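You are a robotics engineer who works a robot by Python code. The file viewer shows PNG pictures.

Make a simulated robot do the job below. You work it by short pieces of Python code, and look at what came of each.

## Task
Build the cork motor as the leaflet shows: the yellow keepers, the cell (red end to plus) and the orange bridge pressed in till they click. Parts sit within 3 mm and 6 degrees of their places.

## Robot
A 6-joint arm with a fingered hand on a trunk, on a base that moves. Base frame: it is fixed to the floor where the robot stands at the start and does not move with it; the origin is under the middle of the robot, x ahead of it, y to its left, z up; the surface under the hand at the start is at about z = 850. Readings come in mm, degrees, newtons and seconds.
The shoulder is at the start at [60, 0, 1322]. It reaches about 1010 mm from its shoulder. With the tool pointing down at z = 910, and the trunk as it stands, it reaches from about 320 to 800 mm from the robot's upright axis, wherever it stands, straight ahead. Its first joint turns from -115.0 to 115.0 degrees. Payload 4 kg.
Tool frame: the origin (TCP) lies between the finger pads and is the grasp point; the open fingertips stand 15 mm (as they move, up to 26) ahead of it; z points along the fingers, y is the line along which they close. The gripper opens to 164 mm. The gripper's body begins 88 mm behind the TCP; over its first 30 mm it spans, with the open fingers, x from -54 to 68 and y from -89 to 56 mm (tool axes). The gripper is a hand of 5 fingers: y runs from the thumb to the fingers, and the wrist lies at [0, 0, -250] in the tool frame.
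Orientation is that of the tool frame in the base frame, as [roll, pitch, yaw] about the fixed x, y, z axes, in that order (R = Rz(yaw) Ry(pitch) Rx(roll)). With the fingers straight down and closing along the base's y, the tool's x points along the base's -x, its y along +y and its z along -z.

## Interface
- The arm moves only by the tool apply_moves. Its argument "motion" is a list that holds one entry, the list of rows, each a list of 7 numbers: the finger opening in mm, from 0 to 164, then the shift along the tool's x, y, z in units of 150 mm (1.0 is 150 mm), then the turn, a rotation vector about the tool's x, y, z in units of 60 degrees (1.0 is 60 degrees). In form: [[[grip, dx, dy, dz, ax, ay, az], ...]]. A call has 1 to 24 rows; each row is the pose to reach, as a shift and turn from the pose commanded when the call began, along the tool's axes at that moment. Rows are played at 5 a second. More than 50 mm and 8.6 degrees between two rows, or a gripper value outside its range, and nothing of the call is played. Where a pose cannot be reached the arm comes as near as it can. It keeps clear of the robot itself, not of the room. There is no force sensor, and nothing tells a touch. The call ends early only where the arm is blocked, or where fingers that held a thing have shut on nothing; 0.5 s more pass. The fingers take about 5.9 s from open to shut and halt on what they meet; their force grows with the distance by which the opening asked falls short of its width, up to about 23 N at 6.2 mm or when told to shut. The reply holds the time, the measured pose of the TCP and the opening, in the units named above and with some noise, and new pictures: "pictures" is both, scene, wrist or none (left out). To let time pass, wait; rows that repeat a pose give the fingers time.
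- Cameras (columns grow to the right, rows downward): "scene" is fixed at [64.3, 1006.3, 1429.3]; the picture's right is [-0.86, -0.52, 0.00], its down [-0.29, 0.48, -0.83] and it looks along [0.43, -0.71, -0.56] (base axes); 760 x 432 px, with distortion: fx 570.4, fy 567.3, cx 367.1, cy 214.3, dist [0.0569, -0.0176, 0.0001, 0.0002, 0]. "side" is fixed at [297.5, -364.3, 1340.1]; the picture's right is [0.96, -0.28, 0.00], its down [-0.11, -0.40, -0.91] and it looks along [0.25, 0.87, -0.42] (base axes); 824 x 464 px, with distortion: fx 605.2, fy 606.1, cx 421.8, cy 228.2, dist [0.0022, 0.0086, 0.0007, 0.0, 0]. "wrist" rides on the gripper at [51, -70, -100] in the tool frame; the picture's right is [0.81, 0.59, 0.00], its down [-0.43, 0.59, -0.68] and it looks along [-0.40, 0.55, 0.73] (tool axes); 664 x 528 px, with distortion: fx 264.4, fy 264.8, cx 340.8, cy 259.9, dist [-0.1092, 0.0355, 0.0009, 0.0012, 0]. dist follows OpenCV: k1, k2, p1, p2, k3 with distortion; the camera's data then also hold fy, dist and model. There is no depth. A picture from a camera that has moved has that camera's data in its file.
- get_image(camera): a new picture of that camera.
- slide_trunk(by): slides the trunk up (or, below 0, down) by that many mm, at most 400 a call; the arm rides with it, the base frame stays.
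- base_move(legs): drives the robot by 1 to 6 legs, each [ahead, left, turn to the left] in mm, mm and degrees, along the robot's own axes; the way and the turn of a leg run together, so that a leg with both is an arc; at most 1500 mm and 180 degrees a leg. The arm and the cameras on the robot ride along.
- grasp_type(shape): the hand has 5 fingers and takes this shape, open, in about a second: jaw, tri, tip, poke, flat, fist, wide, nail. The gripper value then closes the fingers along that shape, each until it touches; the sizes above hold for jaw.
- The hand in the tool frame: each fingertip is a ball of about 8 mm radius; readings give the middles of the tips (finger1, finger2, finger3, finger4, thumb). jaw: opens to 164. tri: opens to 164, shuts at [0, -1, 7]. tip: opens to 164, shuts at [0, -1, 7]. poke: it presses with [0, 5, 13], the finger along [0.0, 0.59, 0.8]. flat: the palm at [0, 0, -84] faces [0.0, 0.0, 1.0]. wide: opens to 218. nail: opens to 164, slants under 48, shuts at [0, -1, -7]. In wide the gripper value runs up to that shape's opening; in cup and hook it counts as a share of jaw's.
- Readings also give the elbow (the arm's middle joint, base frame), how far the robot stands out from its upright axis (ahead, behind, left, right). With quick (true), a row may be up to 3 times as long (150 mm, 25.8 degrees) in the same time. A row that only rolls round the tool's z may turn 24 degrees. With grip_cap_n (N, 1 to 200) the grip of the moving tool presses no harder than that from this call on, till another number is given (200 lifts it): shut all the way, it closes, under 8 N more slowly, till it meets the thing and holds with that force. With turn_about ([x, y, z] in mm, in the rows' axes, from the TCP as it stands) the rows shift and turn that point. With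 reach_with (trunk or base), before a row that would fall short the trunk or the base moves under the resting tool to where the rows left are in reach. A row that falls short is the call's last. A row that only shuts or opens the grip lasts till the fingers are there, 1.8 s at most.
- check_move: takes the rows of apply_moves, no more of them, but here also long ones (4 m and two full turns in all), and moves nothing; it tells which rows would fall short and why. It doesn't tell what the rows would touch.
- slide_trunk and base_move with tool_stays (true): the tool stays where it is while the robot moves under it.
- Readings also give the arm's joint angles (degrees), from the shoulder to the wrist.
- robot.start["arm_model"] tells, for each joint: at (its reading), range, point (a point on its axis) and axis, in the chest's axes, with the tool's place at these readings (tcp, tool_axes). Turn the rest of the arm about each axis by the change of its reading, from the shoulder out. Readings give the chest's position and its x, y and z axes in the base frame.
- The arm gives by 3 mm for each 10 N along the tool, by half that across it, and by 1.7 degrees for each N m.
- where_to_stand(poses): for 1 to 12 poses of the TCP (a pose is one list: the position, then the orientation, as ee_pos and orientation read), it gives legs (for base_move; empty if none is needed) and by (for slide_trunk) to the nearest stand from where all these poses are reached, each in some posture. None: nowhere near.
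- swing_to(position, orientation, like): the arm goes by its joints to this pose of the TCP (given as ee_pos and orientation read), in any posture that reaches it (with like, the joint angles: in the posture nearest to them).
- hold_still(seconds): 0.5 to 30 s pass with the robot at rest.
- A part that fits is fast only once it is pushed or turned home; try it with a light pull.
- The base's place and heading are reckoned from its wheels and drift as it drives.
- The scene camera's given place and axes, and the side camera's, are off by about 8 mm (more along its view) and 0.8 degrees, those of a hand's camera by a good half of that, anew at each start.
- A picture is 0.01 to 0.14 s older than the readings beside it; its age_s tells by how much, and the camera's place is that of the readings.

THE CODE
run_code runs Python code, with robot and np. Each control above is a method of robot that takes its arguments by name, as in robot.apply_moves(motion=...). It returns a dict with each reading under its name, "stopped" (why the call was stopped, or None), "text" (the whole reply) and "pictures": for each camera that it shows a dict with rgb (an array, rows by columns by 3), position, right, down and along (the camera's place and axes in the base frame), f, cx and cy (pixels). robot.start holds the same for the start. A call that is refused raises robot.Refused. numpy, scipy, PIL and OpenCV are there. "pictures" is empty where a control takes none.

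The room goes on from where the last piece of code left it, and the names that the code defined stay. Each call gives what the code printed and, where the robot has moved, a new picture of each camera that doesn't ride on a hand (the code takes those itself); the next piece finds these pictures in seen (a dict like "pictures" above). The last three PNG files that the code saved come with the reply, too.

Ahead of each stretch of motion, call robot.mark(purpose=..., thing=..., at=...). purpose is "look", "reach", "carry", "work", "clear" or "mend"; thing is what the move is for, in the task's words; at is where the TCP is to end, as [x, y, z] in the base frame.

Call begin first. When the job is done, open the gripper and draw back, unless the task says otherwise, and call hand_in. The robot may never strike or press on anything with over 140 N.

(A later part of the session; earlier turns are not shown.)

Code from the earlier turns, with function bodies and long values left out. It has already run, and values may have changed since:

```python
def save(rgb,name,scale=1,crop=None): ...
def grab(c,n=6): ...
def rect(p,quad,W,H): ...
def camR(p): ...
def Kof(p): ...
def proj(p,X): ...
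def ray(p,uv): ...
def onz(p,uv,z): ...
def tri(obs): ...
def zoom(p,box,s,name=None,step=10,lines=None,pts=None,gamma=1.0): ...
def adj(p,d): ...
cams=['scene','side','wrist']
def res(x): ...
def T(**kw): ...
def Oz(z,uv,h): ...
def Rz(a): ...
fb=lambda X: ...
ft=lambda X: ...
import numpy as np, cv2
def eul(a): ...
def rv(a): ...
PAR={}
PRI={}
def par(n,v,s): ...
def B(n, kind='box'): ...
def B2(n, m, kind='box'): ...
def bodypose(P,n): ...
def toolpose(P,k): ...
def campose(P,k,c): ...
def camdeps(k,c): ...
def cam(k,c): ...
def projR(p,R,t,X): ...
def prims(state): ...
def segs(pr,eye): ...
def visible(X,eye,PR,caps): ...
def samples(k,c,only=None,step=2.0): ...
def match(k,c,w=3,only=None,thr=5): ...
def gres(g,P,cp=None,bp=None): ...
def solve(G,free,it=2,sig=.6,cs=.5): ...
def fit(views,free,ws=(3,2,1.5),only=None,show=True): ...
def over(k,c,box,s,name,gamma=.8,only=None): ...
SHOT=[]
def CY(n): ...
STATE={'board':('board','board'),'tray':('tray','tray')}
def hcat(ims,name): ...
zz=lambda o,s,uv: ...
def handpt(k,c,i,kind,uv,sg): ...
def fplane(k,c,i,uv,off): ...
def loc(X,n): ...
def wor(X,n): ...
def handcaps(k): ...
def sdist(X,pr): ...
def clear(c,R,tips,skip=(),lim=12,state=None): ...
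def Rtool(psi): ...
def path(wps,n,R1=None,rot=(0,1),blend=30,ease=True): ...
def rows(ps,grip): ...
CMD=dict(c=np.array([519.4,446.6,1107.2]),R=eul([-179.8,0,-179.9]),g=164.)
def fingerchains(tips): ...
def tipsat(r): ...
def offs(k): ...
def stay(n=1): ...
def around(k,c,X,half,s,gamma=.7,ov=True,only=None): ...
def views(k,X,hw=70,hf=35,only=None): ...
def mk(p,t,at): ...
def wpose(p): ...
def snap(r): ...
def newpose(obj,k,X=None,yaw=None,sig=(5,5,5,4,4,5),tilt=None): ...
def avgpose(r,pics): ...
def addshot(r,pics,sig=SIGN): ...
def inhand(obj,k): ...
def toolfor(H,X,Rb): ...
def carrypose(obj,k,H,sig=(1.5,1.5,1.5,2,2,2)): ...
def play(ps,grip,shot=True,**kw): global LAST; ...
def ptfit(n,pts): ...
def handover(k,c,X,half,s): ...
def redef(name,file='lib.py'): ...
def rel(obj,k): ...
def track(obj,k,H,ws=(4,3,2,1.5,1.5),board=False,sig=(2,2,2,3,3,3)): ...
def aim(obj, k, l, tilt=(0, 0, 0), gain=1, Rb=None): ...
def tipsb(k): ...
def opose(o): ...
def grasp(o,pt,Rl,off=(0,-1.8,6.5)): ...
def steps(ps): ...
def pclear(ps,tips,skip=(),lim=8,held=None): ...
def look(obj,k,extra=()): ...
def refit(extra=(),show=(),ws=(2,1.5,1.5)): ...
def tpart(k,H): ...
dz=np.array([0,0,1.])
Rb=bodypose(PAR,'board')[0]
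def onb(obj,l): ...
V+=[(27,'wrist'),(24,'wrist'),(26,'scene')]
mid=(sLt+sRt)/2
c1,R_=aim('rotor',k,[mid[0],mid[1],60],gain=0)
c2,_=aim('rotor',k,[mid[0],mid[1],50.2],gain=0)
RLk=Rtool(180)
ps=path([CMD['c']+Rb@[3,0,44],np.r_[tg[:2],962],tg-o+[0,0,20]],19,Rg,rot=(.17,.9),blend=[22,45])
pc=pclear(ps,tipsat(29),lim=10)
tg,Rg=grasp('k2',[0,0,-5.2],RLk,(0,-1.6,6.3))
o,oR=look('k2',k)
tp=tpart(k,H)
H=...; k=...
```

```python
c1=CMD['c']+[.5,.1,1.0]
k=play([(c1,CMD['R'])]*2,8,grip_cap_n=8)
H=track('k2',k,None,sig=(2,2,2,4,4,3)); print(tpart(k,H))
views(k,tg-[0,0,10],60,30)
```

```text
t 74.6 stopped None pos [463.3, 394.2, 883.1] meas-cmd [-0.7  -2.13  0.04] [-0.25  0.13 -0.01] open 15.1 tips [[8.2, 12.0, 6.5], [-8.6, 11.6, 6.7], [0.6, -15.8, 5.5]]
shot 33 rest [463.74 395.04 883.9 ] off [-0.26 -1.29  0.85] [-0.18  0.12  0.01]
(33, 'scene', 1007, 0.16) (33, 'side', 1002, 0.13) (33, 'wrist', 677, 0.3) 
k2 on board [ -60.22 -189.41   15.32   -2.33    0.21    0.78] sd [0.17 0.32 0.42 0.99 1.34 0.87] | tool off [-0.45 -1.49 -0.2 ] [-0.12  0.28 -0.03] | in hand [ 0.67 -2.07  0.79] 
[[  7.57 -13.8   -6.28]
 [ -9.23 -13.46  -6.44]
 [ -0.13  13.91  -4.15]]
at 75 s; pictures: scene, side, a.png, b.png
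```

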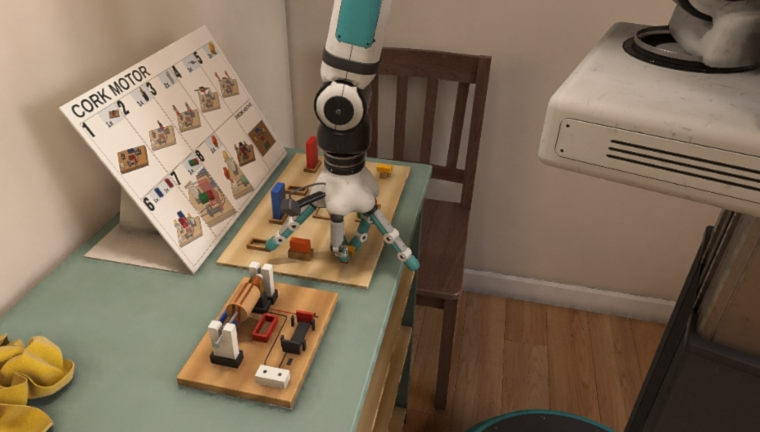

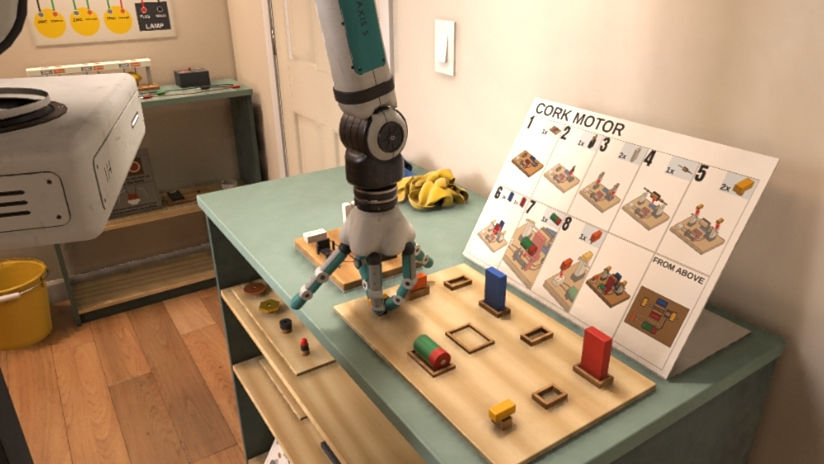

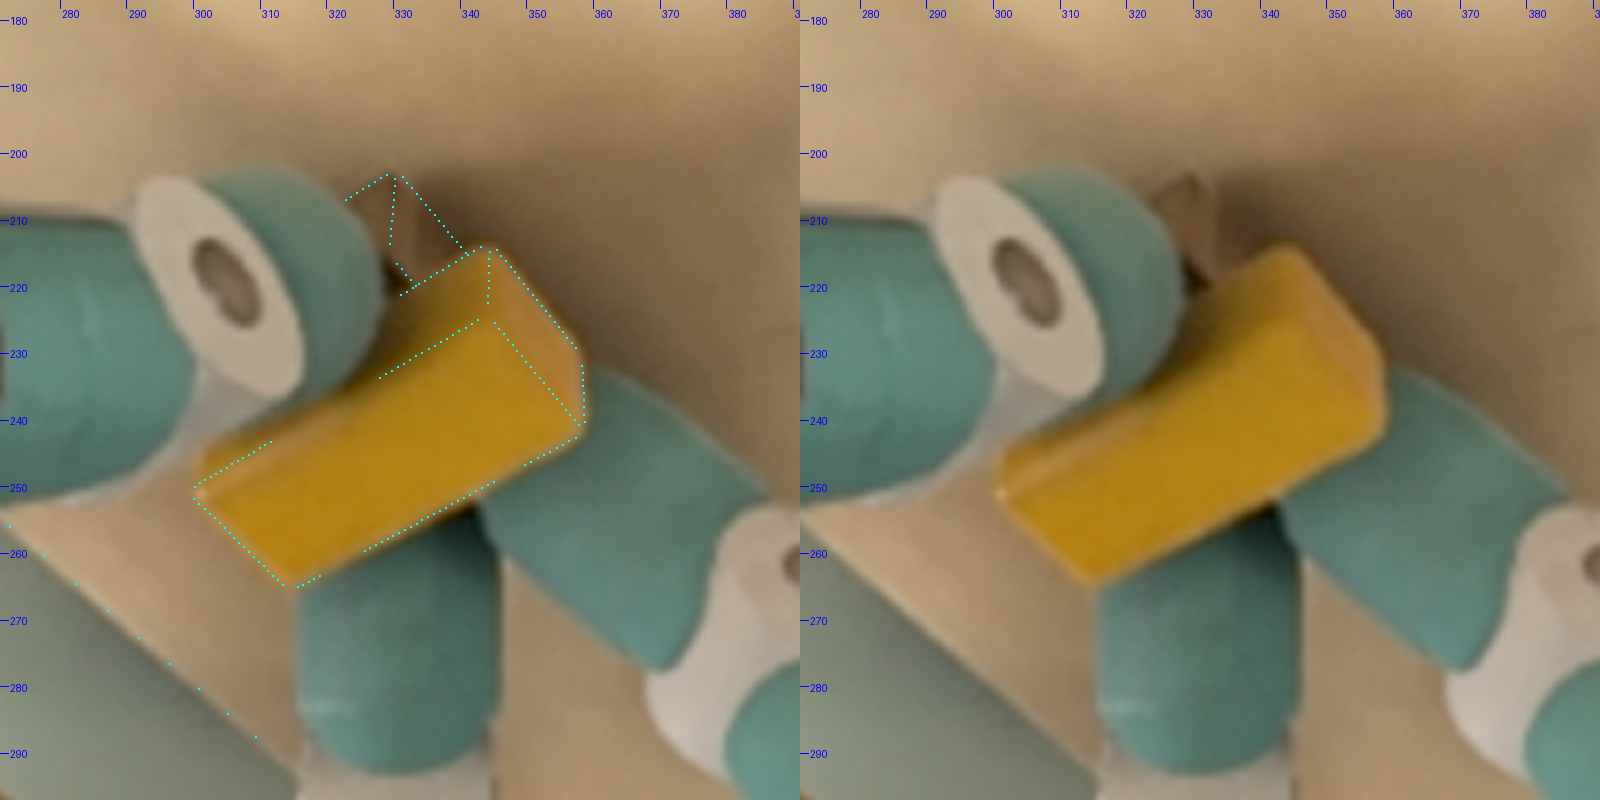

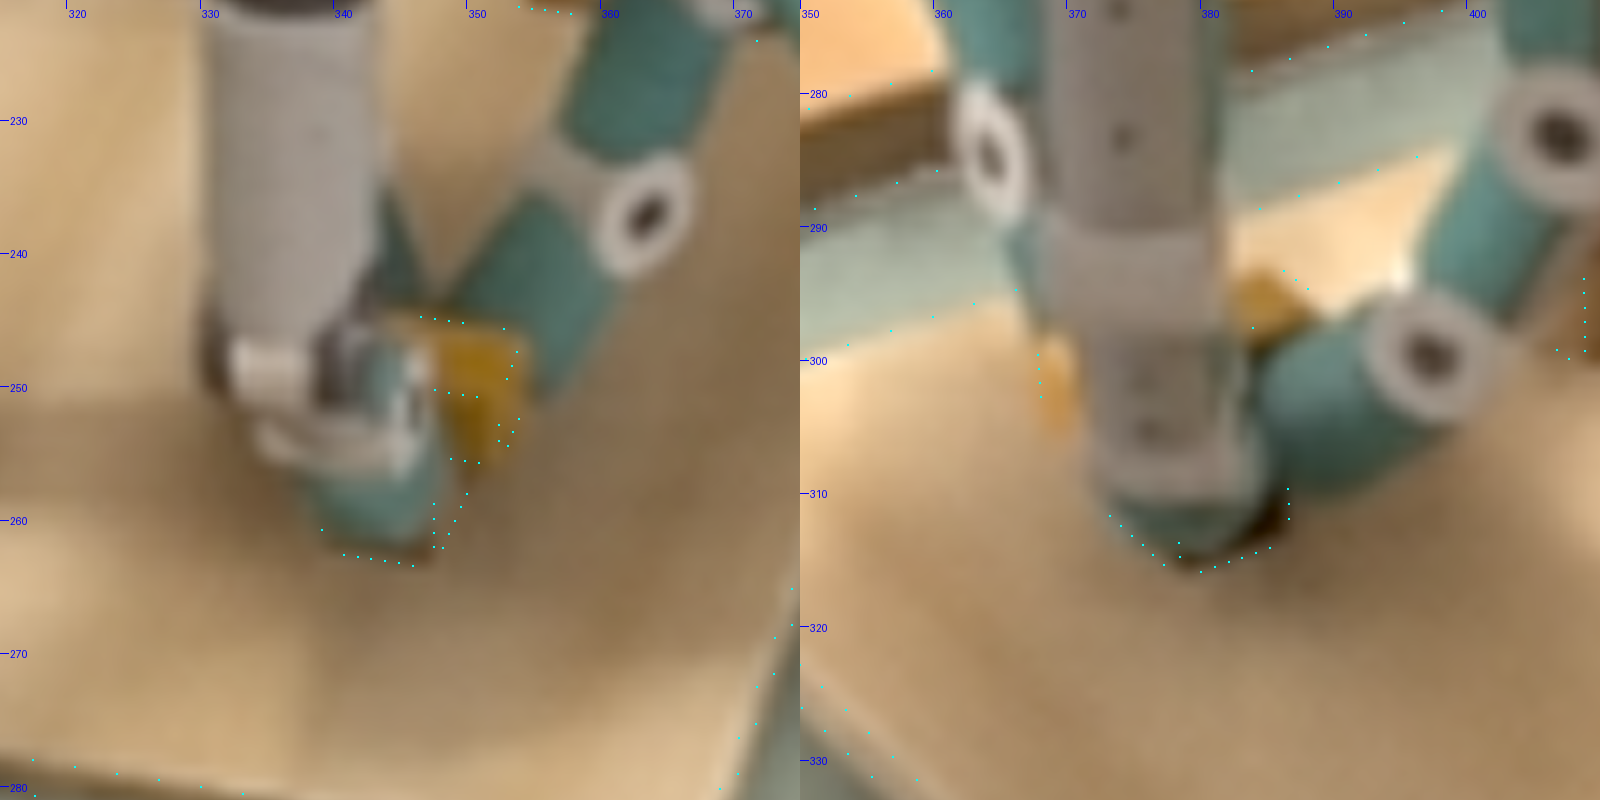

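```python
sRt=onb('p2',[0,0,62.2]); sLt=onb('p1',[0,0,62.2])
Hn=(np.diag([1.,-1,-1]),H[1])
tg,Rg=toolfor(Hn,wor([sRt[0],sRt[1],91],'board'),Rb); o=np.array([0,-1.3,-.3])
ps=stay(2)+path([CMD['c']+[0,0,88],tg+[0,0,13],tg-o],16,Rg,rot=(.3,.8),blend=[62,12]); pc=pclear(ps,SHOT[k]['tips'],['k2','tray'],14,('k2',H)); print(steps(ps),pc)
assert min([d[0] for key,d in pc]+[9])>2 and steps(ps)[0]<49
mk('carry','yellow keeper',tg-[0,0,18])
k=play(ps,8)
H=track('k2',k,H,sig=(2,2,2,4,4,3)); print(tpart(k,H))
X=wor([26,-60,72],'board')
views(k,X,60,28)
```

```text
(np.float64(21.1), np.float64(0.2)) [(('k2', 'tray', 10), (6.9, 3))]
t 78.6 stopped None pos [508.7, 543.0, 958.1] meas-cmd [ 0.29 -1.41 -0.74] [-0.05  0.21  0.12] open 13.9 tips [[8.2, 10.9, 6.0], [-7.6, 10.7, 5.9], [0.1, -13.9, 6.6]]
shot 34 rest [508.8  543.43 958.13] off [ 0.39 -0.98 -0.72] [-0.04  0.24  0.16]
(34, 'scene', 1133, 0.18) (34, 'side', 1375, 0.14) (34, 'wrist', 1329, 0.23) 
k2 on board [ 26.29 -61.42  90.82   1.65   3.53  -1.1 ] sd [0.16 0.39 0.49 1.32 1.24 0.92] | tool off [ 0.59 -1.83 -0.84] [0.02 0.16 0.1 ] | in hand [ 1.17 -1.6   0.43] [ 3.89 -3.43  1.05]
[[  7.6  -12.49  -4.79]
 [ -8.18 -12.63  -5.62]
 [ -0.95  12.11  -6.56]]
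at 79 s; pictures: scene, side, a.png, b.png
```

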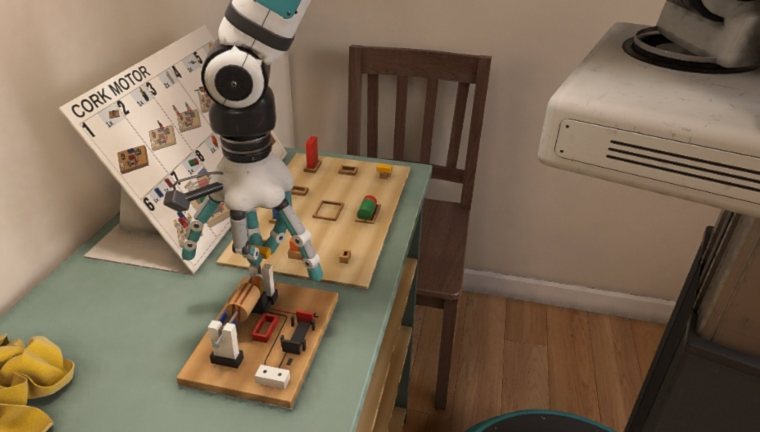

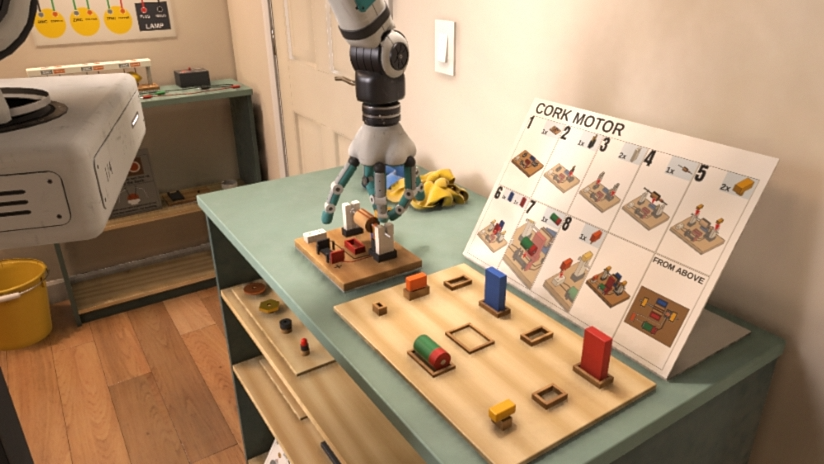

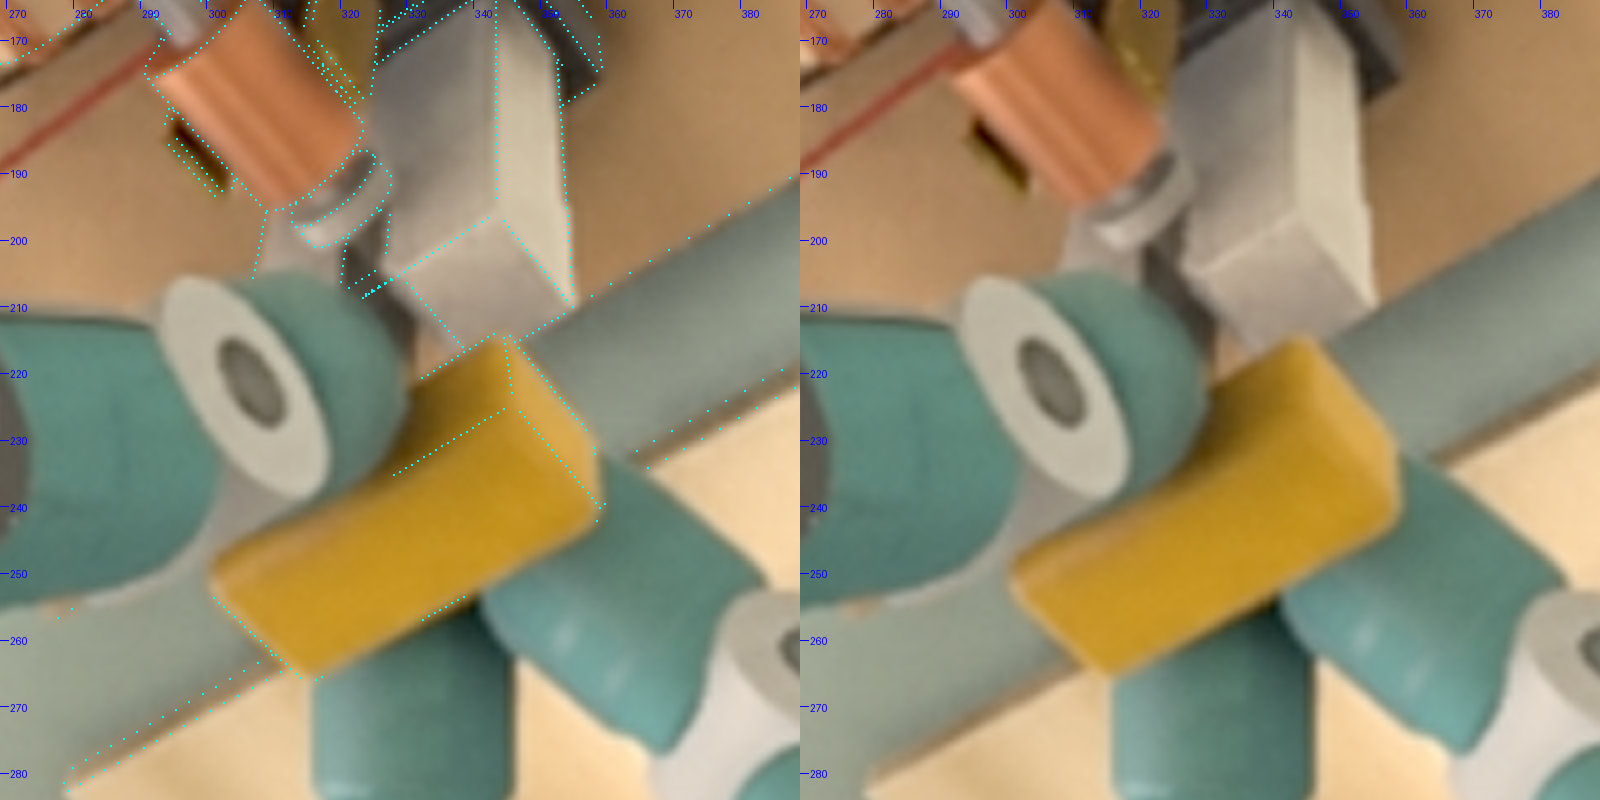

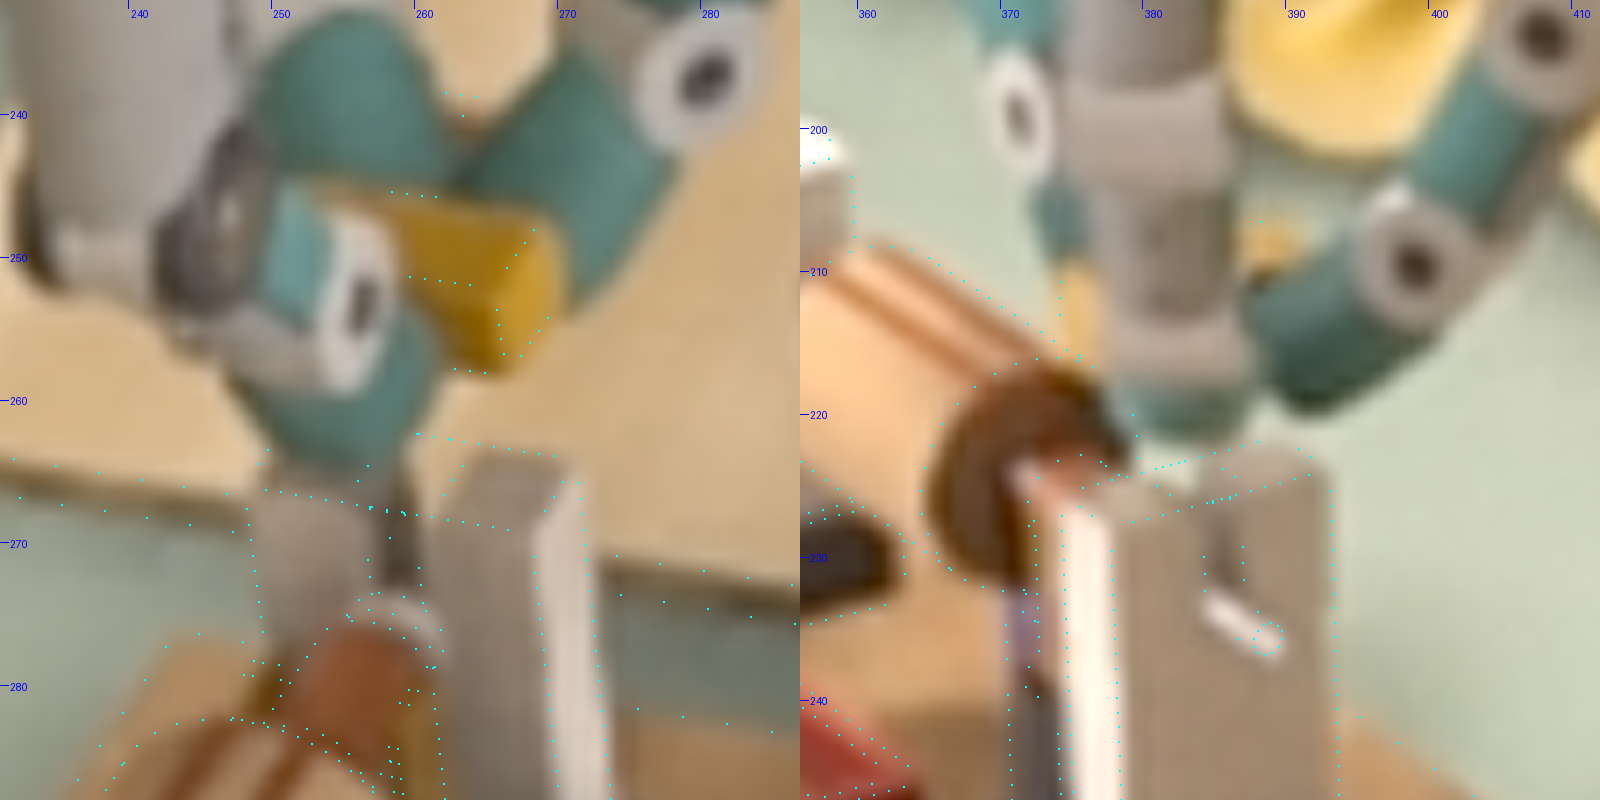

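```python
src=open('lib.py').read()
src=src.replace("t=np.clip(d@q,0,Ln); ok&=","t=np.clip(d@q,0,Ln-5); ok&=")
open('lib.py','w').write(src); redef('visible')
def settle(objs,k0):
    for o_ in objs:
        n_='%s_s%d'%(o_,k0); old=PAR[STATE[o_][1]].copy(); par(n_,old,[2,2,1,1,1,2]); STATE[o_]=(STATE[o_][0],n_)
        for j in range(k0,len(SHOT)): SHOT[j]['state'][o_]=STATE[o_]
settle(['p1','p2','rotor','brush'],30)
V+=[(32,'wrist'),(30,'wrist')]
n=STATE['k2'][1]; PAR[n][3:5]=0; PRI[n][0][3:5]=0; PRI[n][1][3:5]=2
refit(extra=[(34,c) for c in cams]+[(31,c) for c in cams],show=['kee','zk',n,'board','post'])
for o_ in('p1','p2','rotor','brush','k2'): print(o_,rel(o_,k))
sRt=onb('p2',[0,0,62.2]); sLt=onb('p1',[0,0,62.2]); print(sRt,sLt,onb('k2',[0,0,-20]))
views(k,X,60,28)
hcat([around(k,c,wor([*PAR['hk2'],8],'tray'),18,20,ov=False) for c in('scene','side')],'c.png')
```

```text
kee [29.47 13.37 10.29] [0.1  0.08 0.1 ]
zk [13.8  19.49 13.26] [0.16 0.2  0.17]
k2_34 [509.46 544.22 957.11   0.58   2.72  15.47] [0.24 0.34 0.42 1.05 1.01 0.74]
board [466.92 595.53 866.82   0.01  -0.04  16.71] [0.23 0.23 0.25 0.02 0.02 0.05]
post [29.71 11.7  62.13] [0.07 0.05 0.2 ]
p1 [25.79 60.37  0.02  0.3  -0.36  0.18]
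p2 [ 25.29 -59.6   -0.05   0.55  -0.07   0.31]
rotor [25.06  0.62 48.26  0.08  0.23 -0.09]
brush [ 25.43 -38.79  -0.31   0.75  -0.03  -2.  ]
k2 [ 26.05 -61.37  90.27   1.31   2.49  -1.24]
[ 25.22 -60.19  62.14] [25.4  60.04 62.22] [ 25.18 -60.91  70.29]
at 79 s; pictures: a.png, b.png, c.png
```

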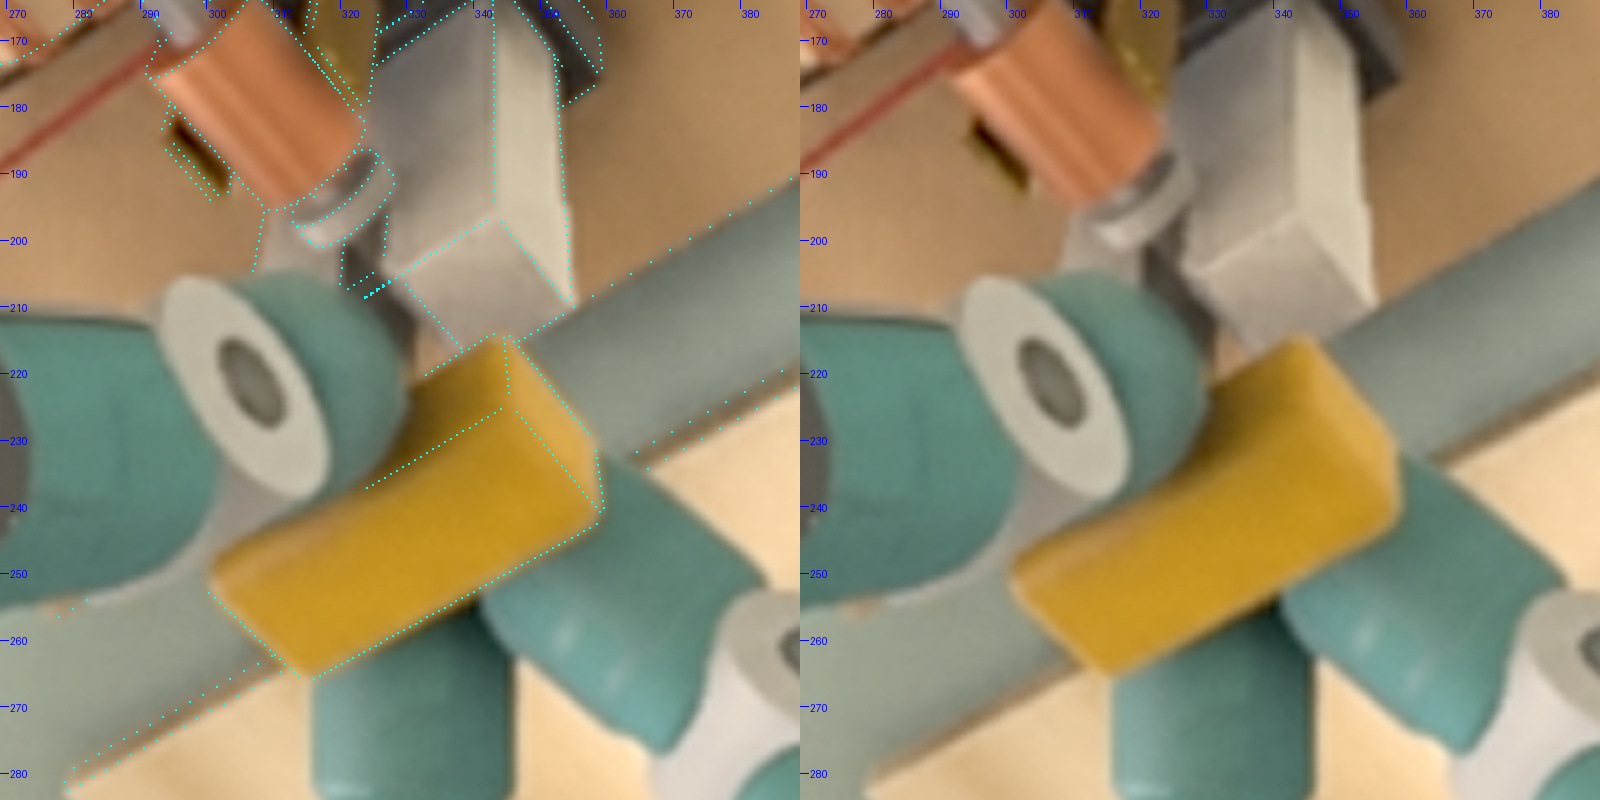

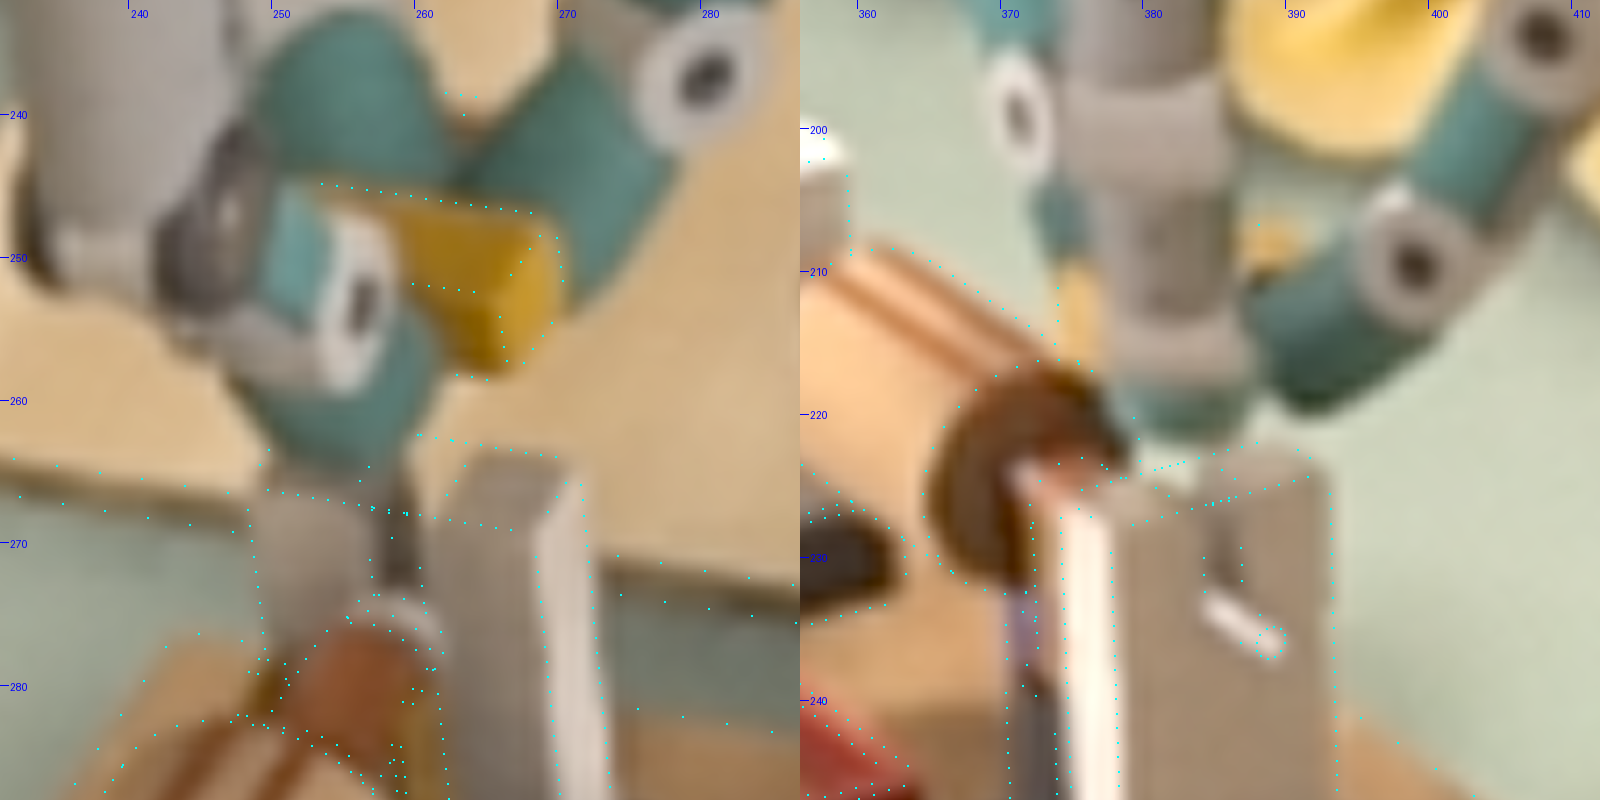

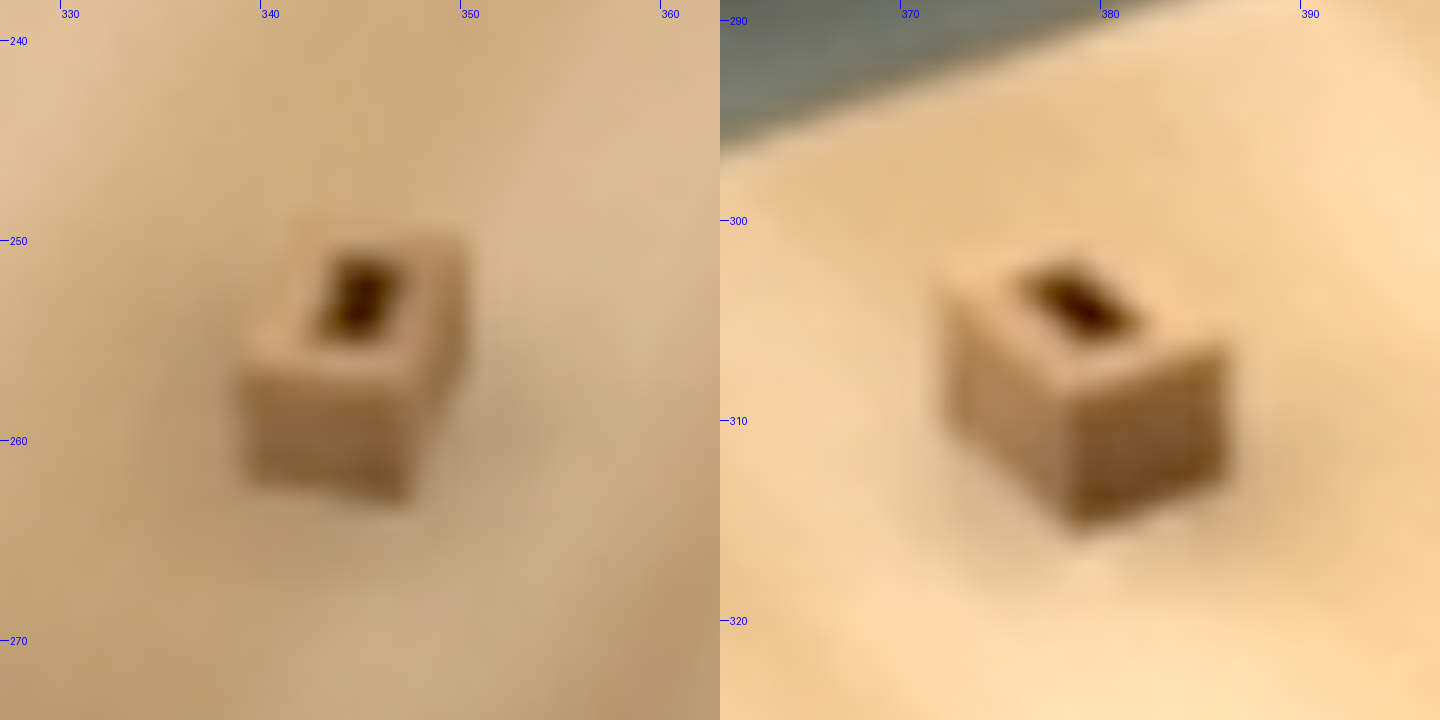

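```python
H=inhand('k2',k)
c1,R_=aim('k2',k,[sRt[0]+.2,sRt[1],86],gain=.5)
k=play([(c1+2*dz,R_),(c1-1*dz,R_),(c1-4*dz,R_),(c1-7*dz,R_),(c1-9.5*dz,R_),(c1-10.5*dz,R_)],8)
H=track('k2',k,H,sig=(1,1,1,2,2,2)); print(tpart(k,H))
views(k,X,60,28)
```

```text
t 80.2 stopped None pos [508.4, 543.9, 942.4] meas-cmd [ 0.93 -1.46 -1.68] [-0.11 -0.08 -0.01] open 14.0 tips [[8.2, 10.9, 6.0], [-7.8, 10.6, 5.8], [0.2, -14.5, 6.1]]
shot 35 rest [508.01 544.54 943.12] off [ 0.53 -0.82 -0.95] [-0.01 -0.11 -0.02]
(35, 'scene', 1082, 0.17) (35, 'side', 1341, 0.12) (35, 'wrist', 1293, 0.19) 
k2 on board [ 25.39 -58.78  75.92  -0.08   1.68  -1.84] sd [0.12 0.26 0.34 0.95 0.89 0.63] | tool off [ 0.51 -1.13 -0.87] [ 0.11  0.01 -0.05] | in hand [ 0.76 -2.15  0.43] [-0.83 -0.77  1.03]
[[  8.24 -12.77  -5.06]
 [ -7.75 -13.13  -5.68]
 [ -0.78  12.27  -5.8 ]]
at 80 s; pictures: scene, side, a.png, b.png
```

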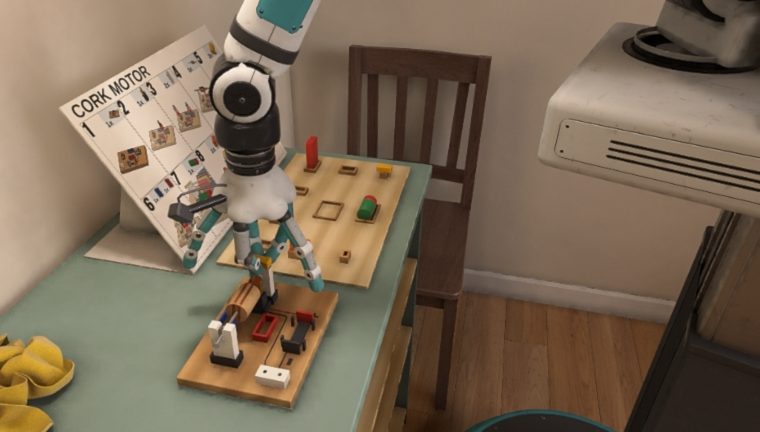

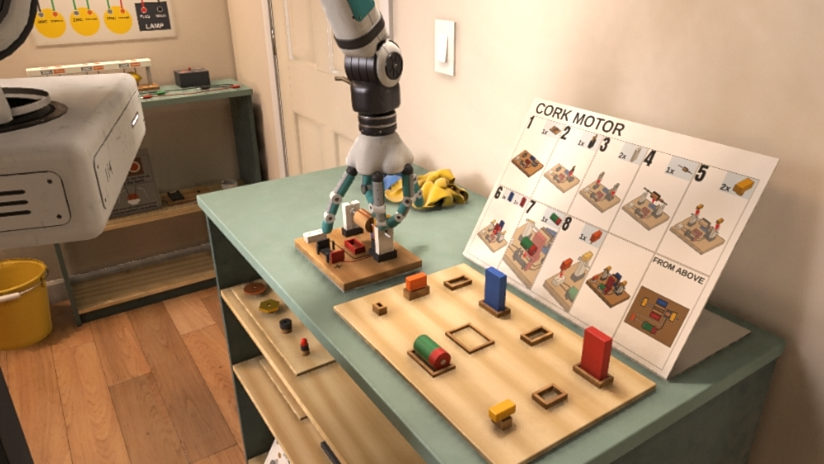

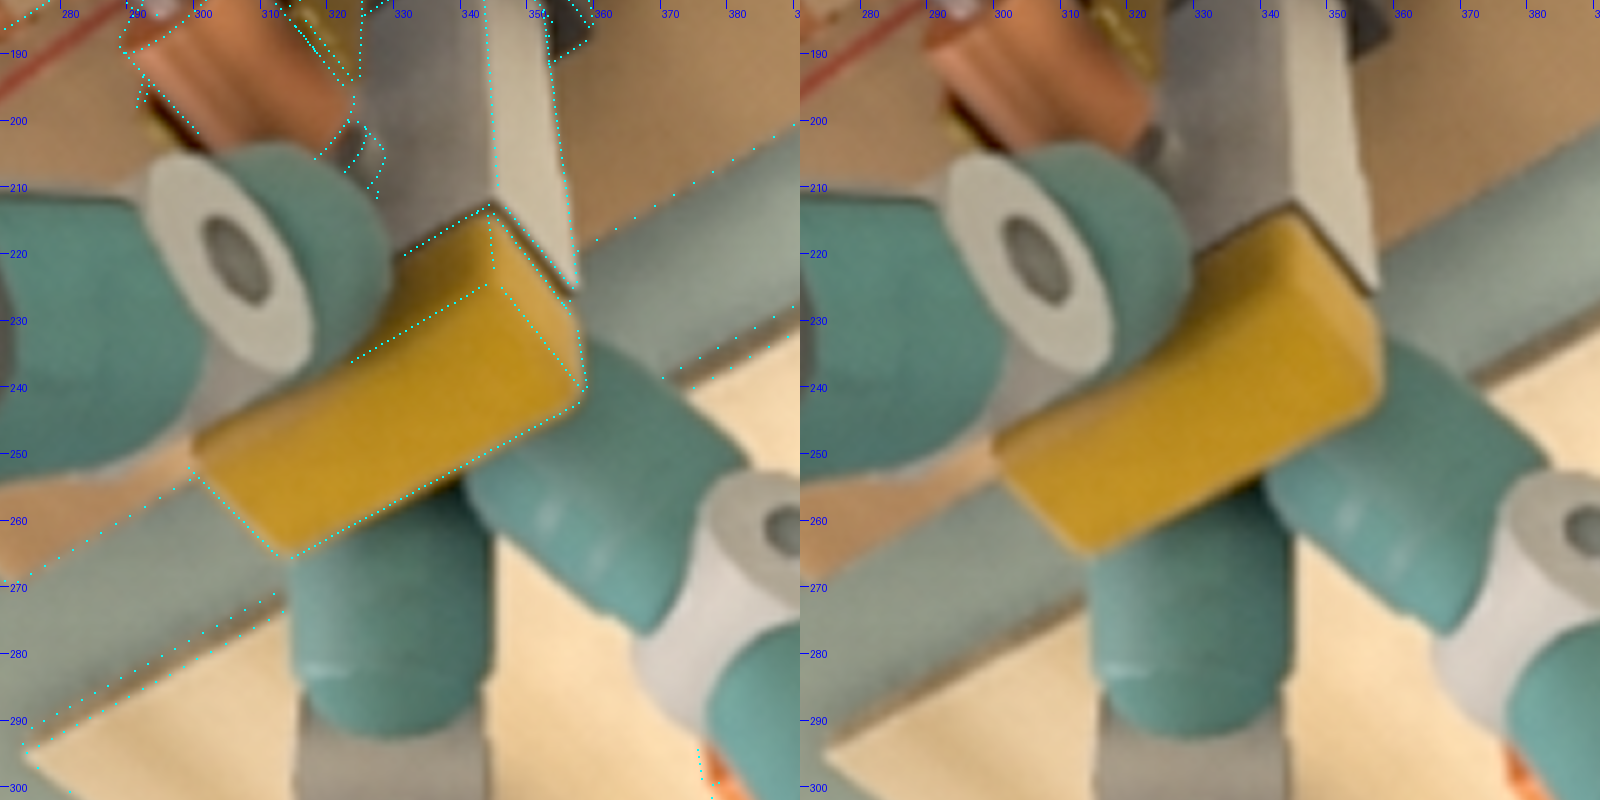

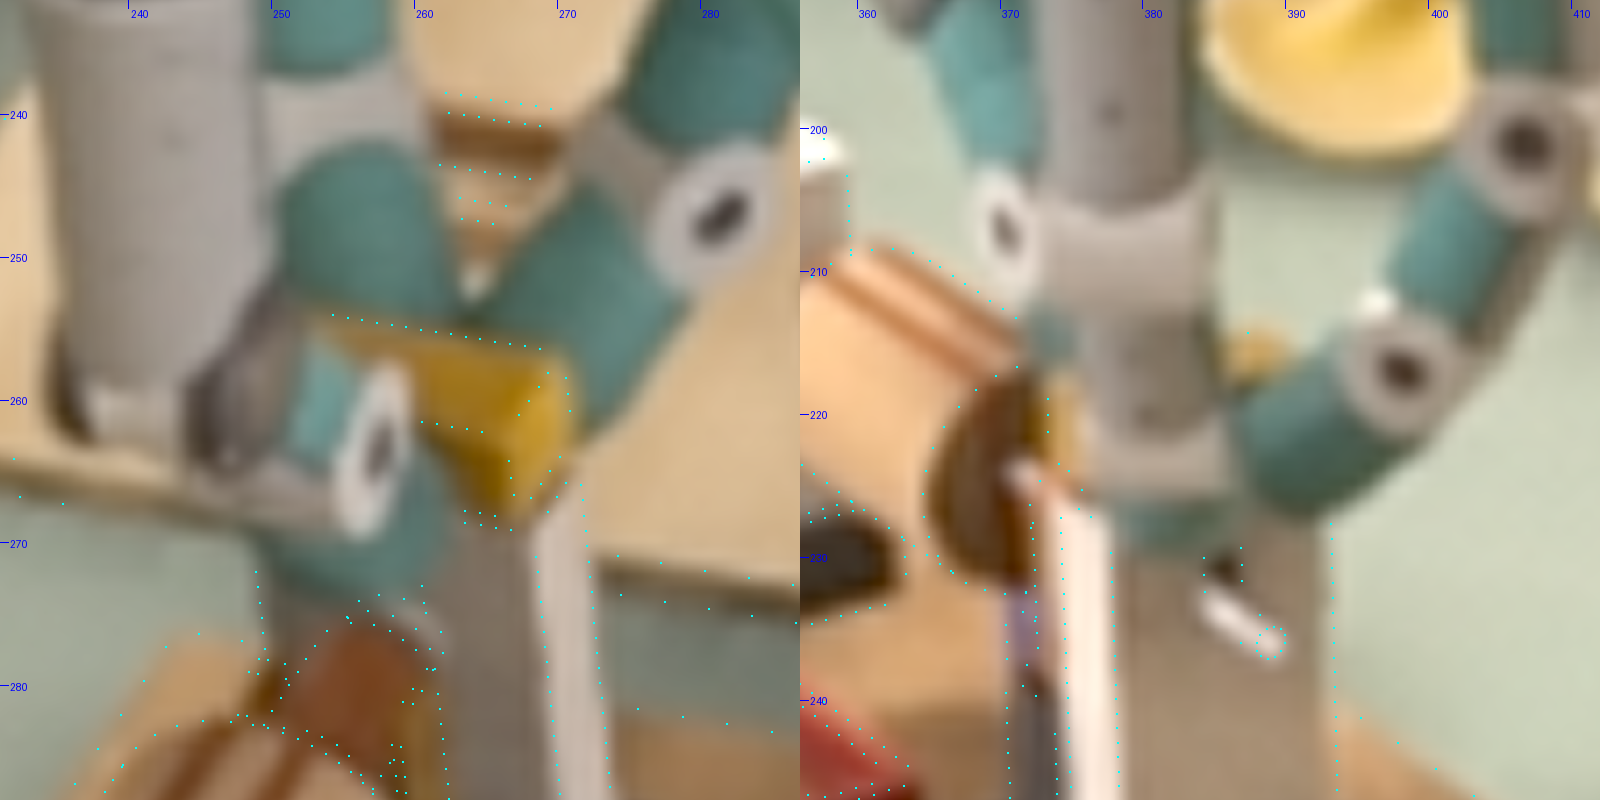

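```python
c1,R_=aim('k2',k,[sRt[0],sRt[1]+.2,75.5],gain=.5)
mk('work','yellow keeper',c1-3*dz)
k=play([(c1,R_),(c1-1.5*dz,R_),(c1-3*dz,R_),(c1-4.5*dz,R_),(c1-6*dz,R_)],8,grip_cap_n=13)
H=track('k2',k,H,sig=(1,1,2,2,2,2)); print(tpart(k,H))
views(k,X,60,28)
```

```text
t 81.4 stopped None pos [507.5, 542.5, 939.4] meas-cmd [-0.2  -1.65  1.76] [0.11 0.14 0.09] open 14.6 tips [[8.6, 10.0, 5.1], [-7.8, 10.6, 5.8], [0.5, -13.5, 5.4]]
shot 36 rest [508.36 542.84 939.26] off [ 0.66 -1.31  1.62] [0.16 0.09 0.08]
(36, 'scene', 1061, 0.18) (36, 'side', 1335, 0.13) (36, 'wrist', 1290, 0.2) 
k2 on board [ 25.09 -60.78  73.29  -0.51   1.24  -0.67] sd [0.14 0.3  0.39 0.91 0.96 0.68] | tool off [ 0.61 -1.65  2.07] [0.16 0.3  0.05] | in hand [ 0.72 -1.88 -0.41] [-0.59 -0.15 -0.17]
[[  8.62 -11.55  -5.09]
 [ -7.68 -12.78  -6.67]
 [ -0.35  11.62  -5.8 ]]
at 81 s; pictures: scene, side, a.png, b.png
```

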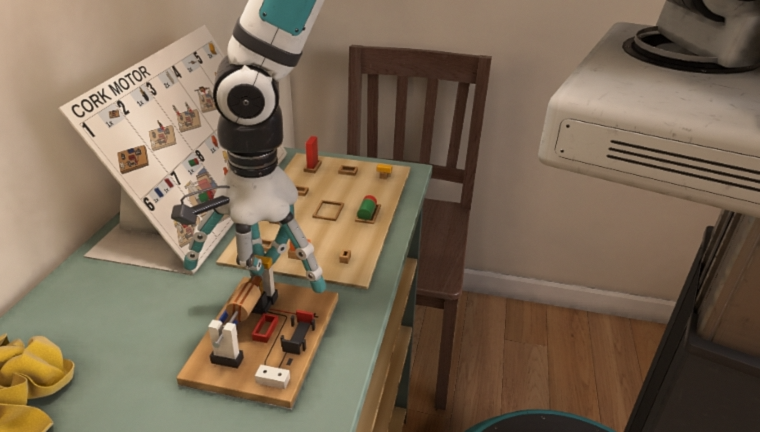

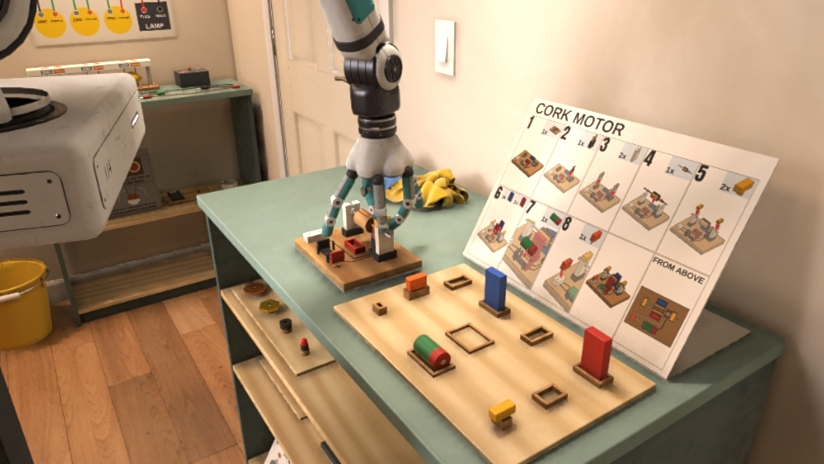

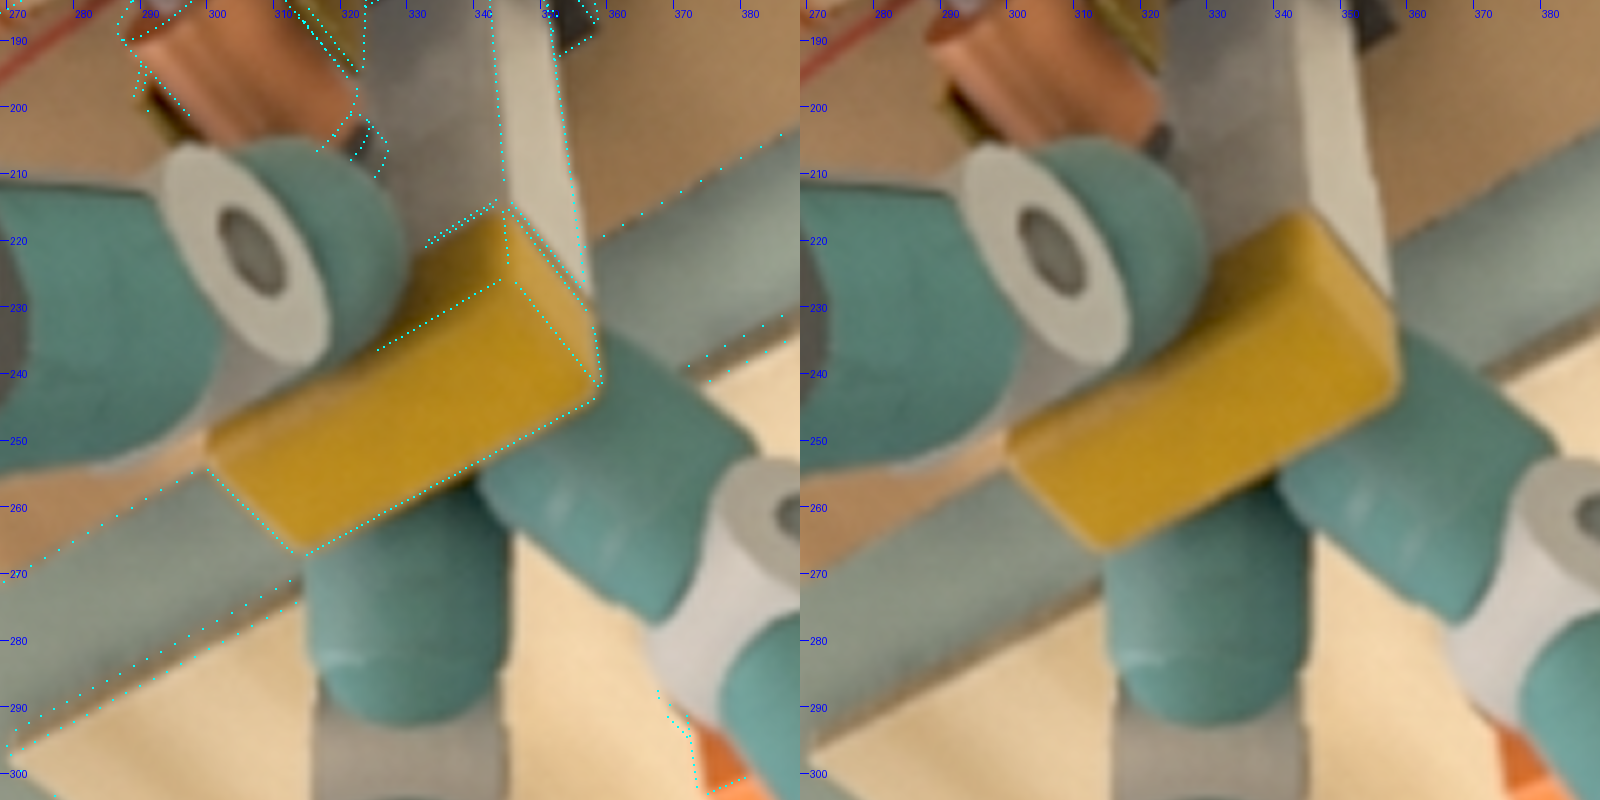

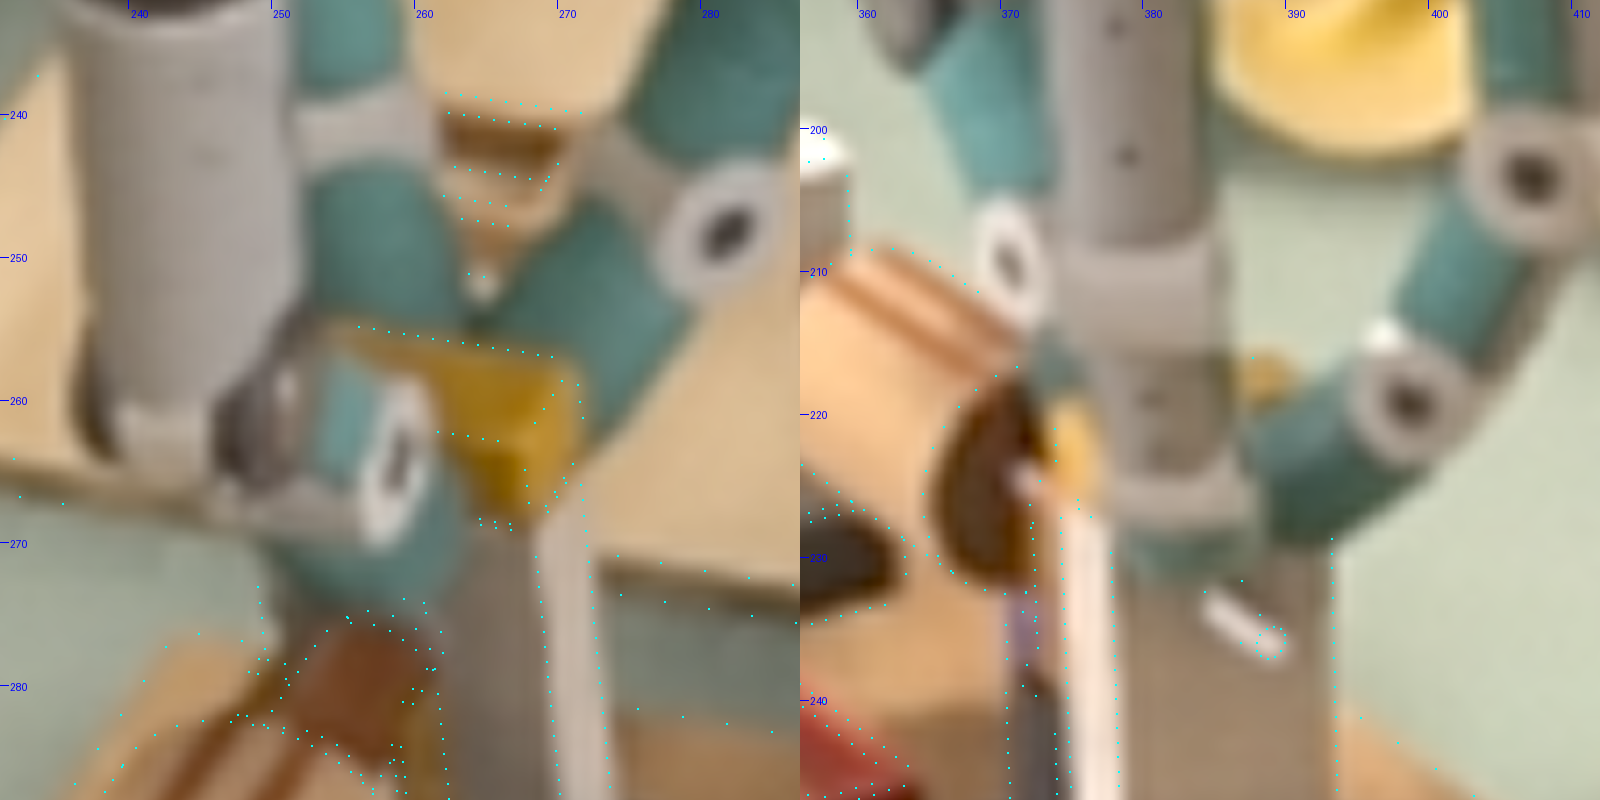

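```python
k=play([(CMD['c']-1*dz,R_),(CMD['c']-2*dz,R_)],8)
H=track('k2',k,H,sig=(1,1,2,2,2,2)); print(tpart(k,H))
views(k,X,60,28)
```

```text
t 82.0 stopped None pos [507.5, 543.5, 938.8] meas-cmd [-0.2  -0.65  3.16] [0.07 0.23 0.09] open 14.6 tips [[8.6, 10.0, 5.1], [-7.9, 9.8, 5.0], [0.5, -13.5, 5.4]]
shot 37 rest [507.91 544.26 939.73] off [0.21 0.11 4.08] [0.11 0.2  0.02]
(37, 'scene', 1069, 0.17) (37, 'side', 1331, 0.13) (37, 'wrist', 1318, 0.21) 
k2 on board [ 25.26 -59.95  73.19  -1.58   1.99  -1.06] sd [0.13 0.3  0.38 0.88 0.94 0.61] | tool off [ 0.57 -0.61  3.63] [0.14 0.26 0.04] | in hand [ 0.64 -1.71 -0.76] [-1.03 -0.83  0.34]
[[  8.86 -11.22  -5.53]
 [ -7.6  -11.75  -6.55]
 [ -0.26  11.9   -5.93]]
at 82 s; pictures: scene, side, a.png, b.png
```

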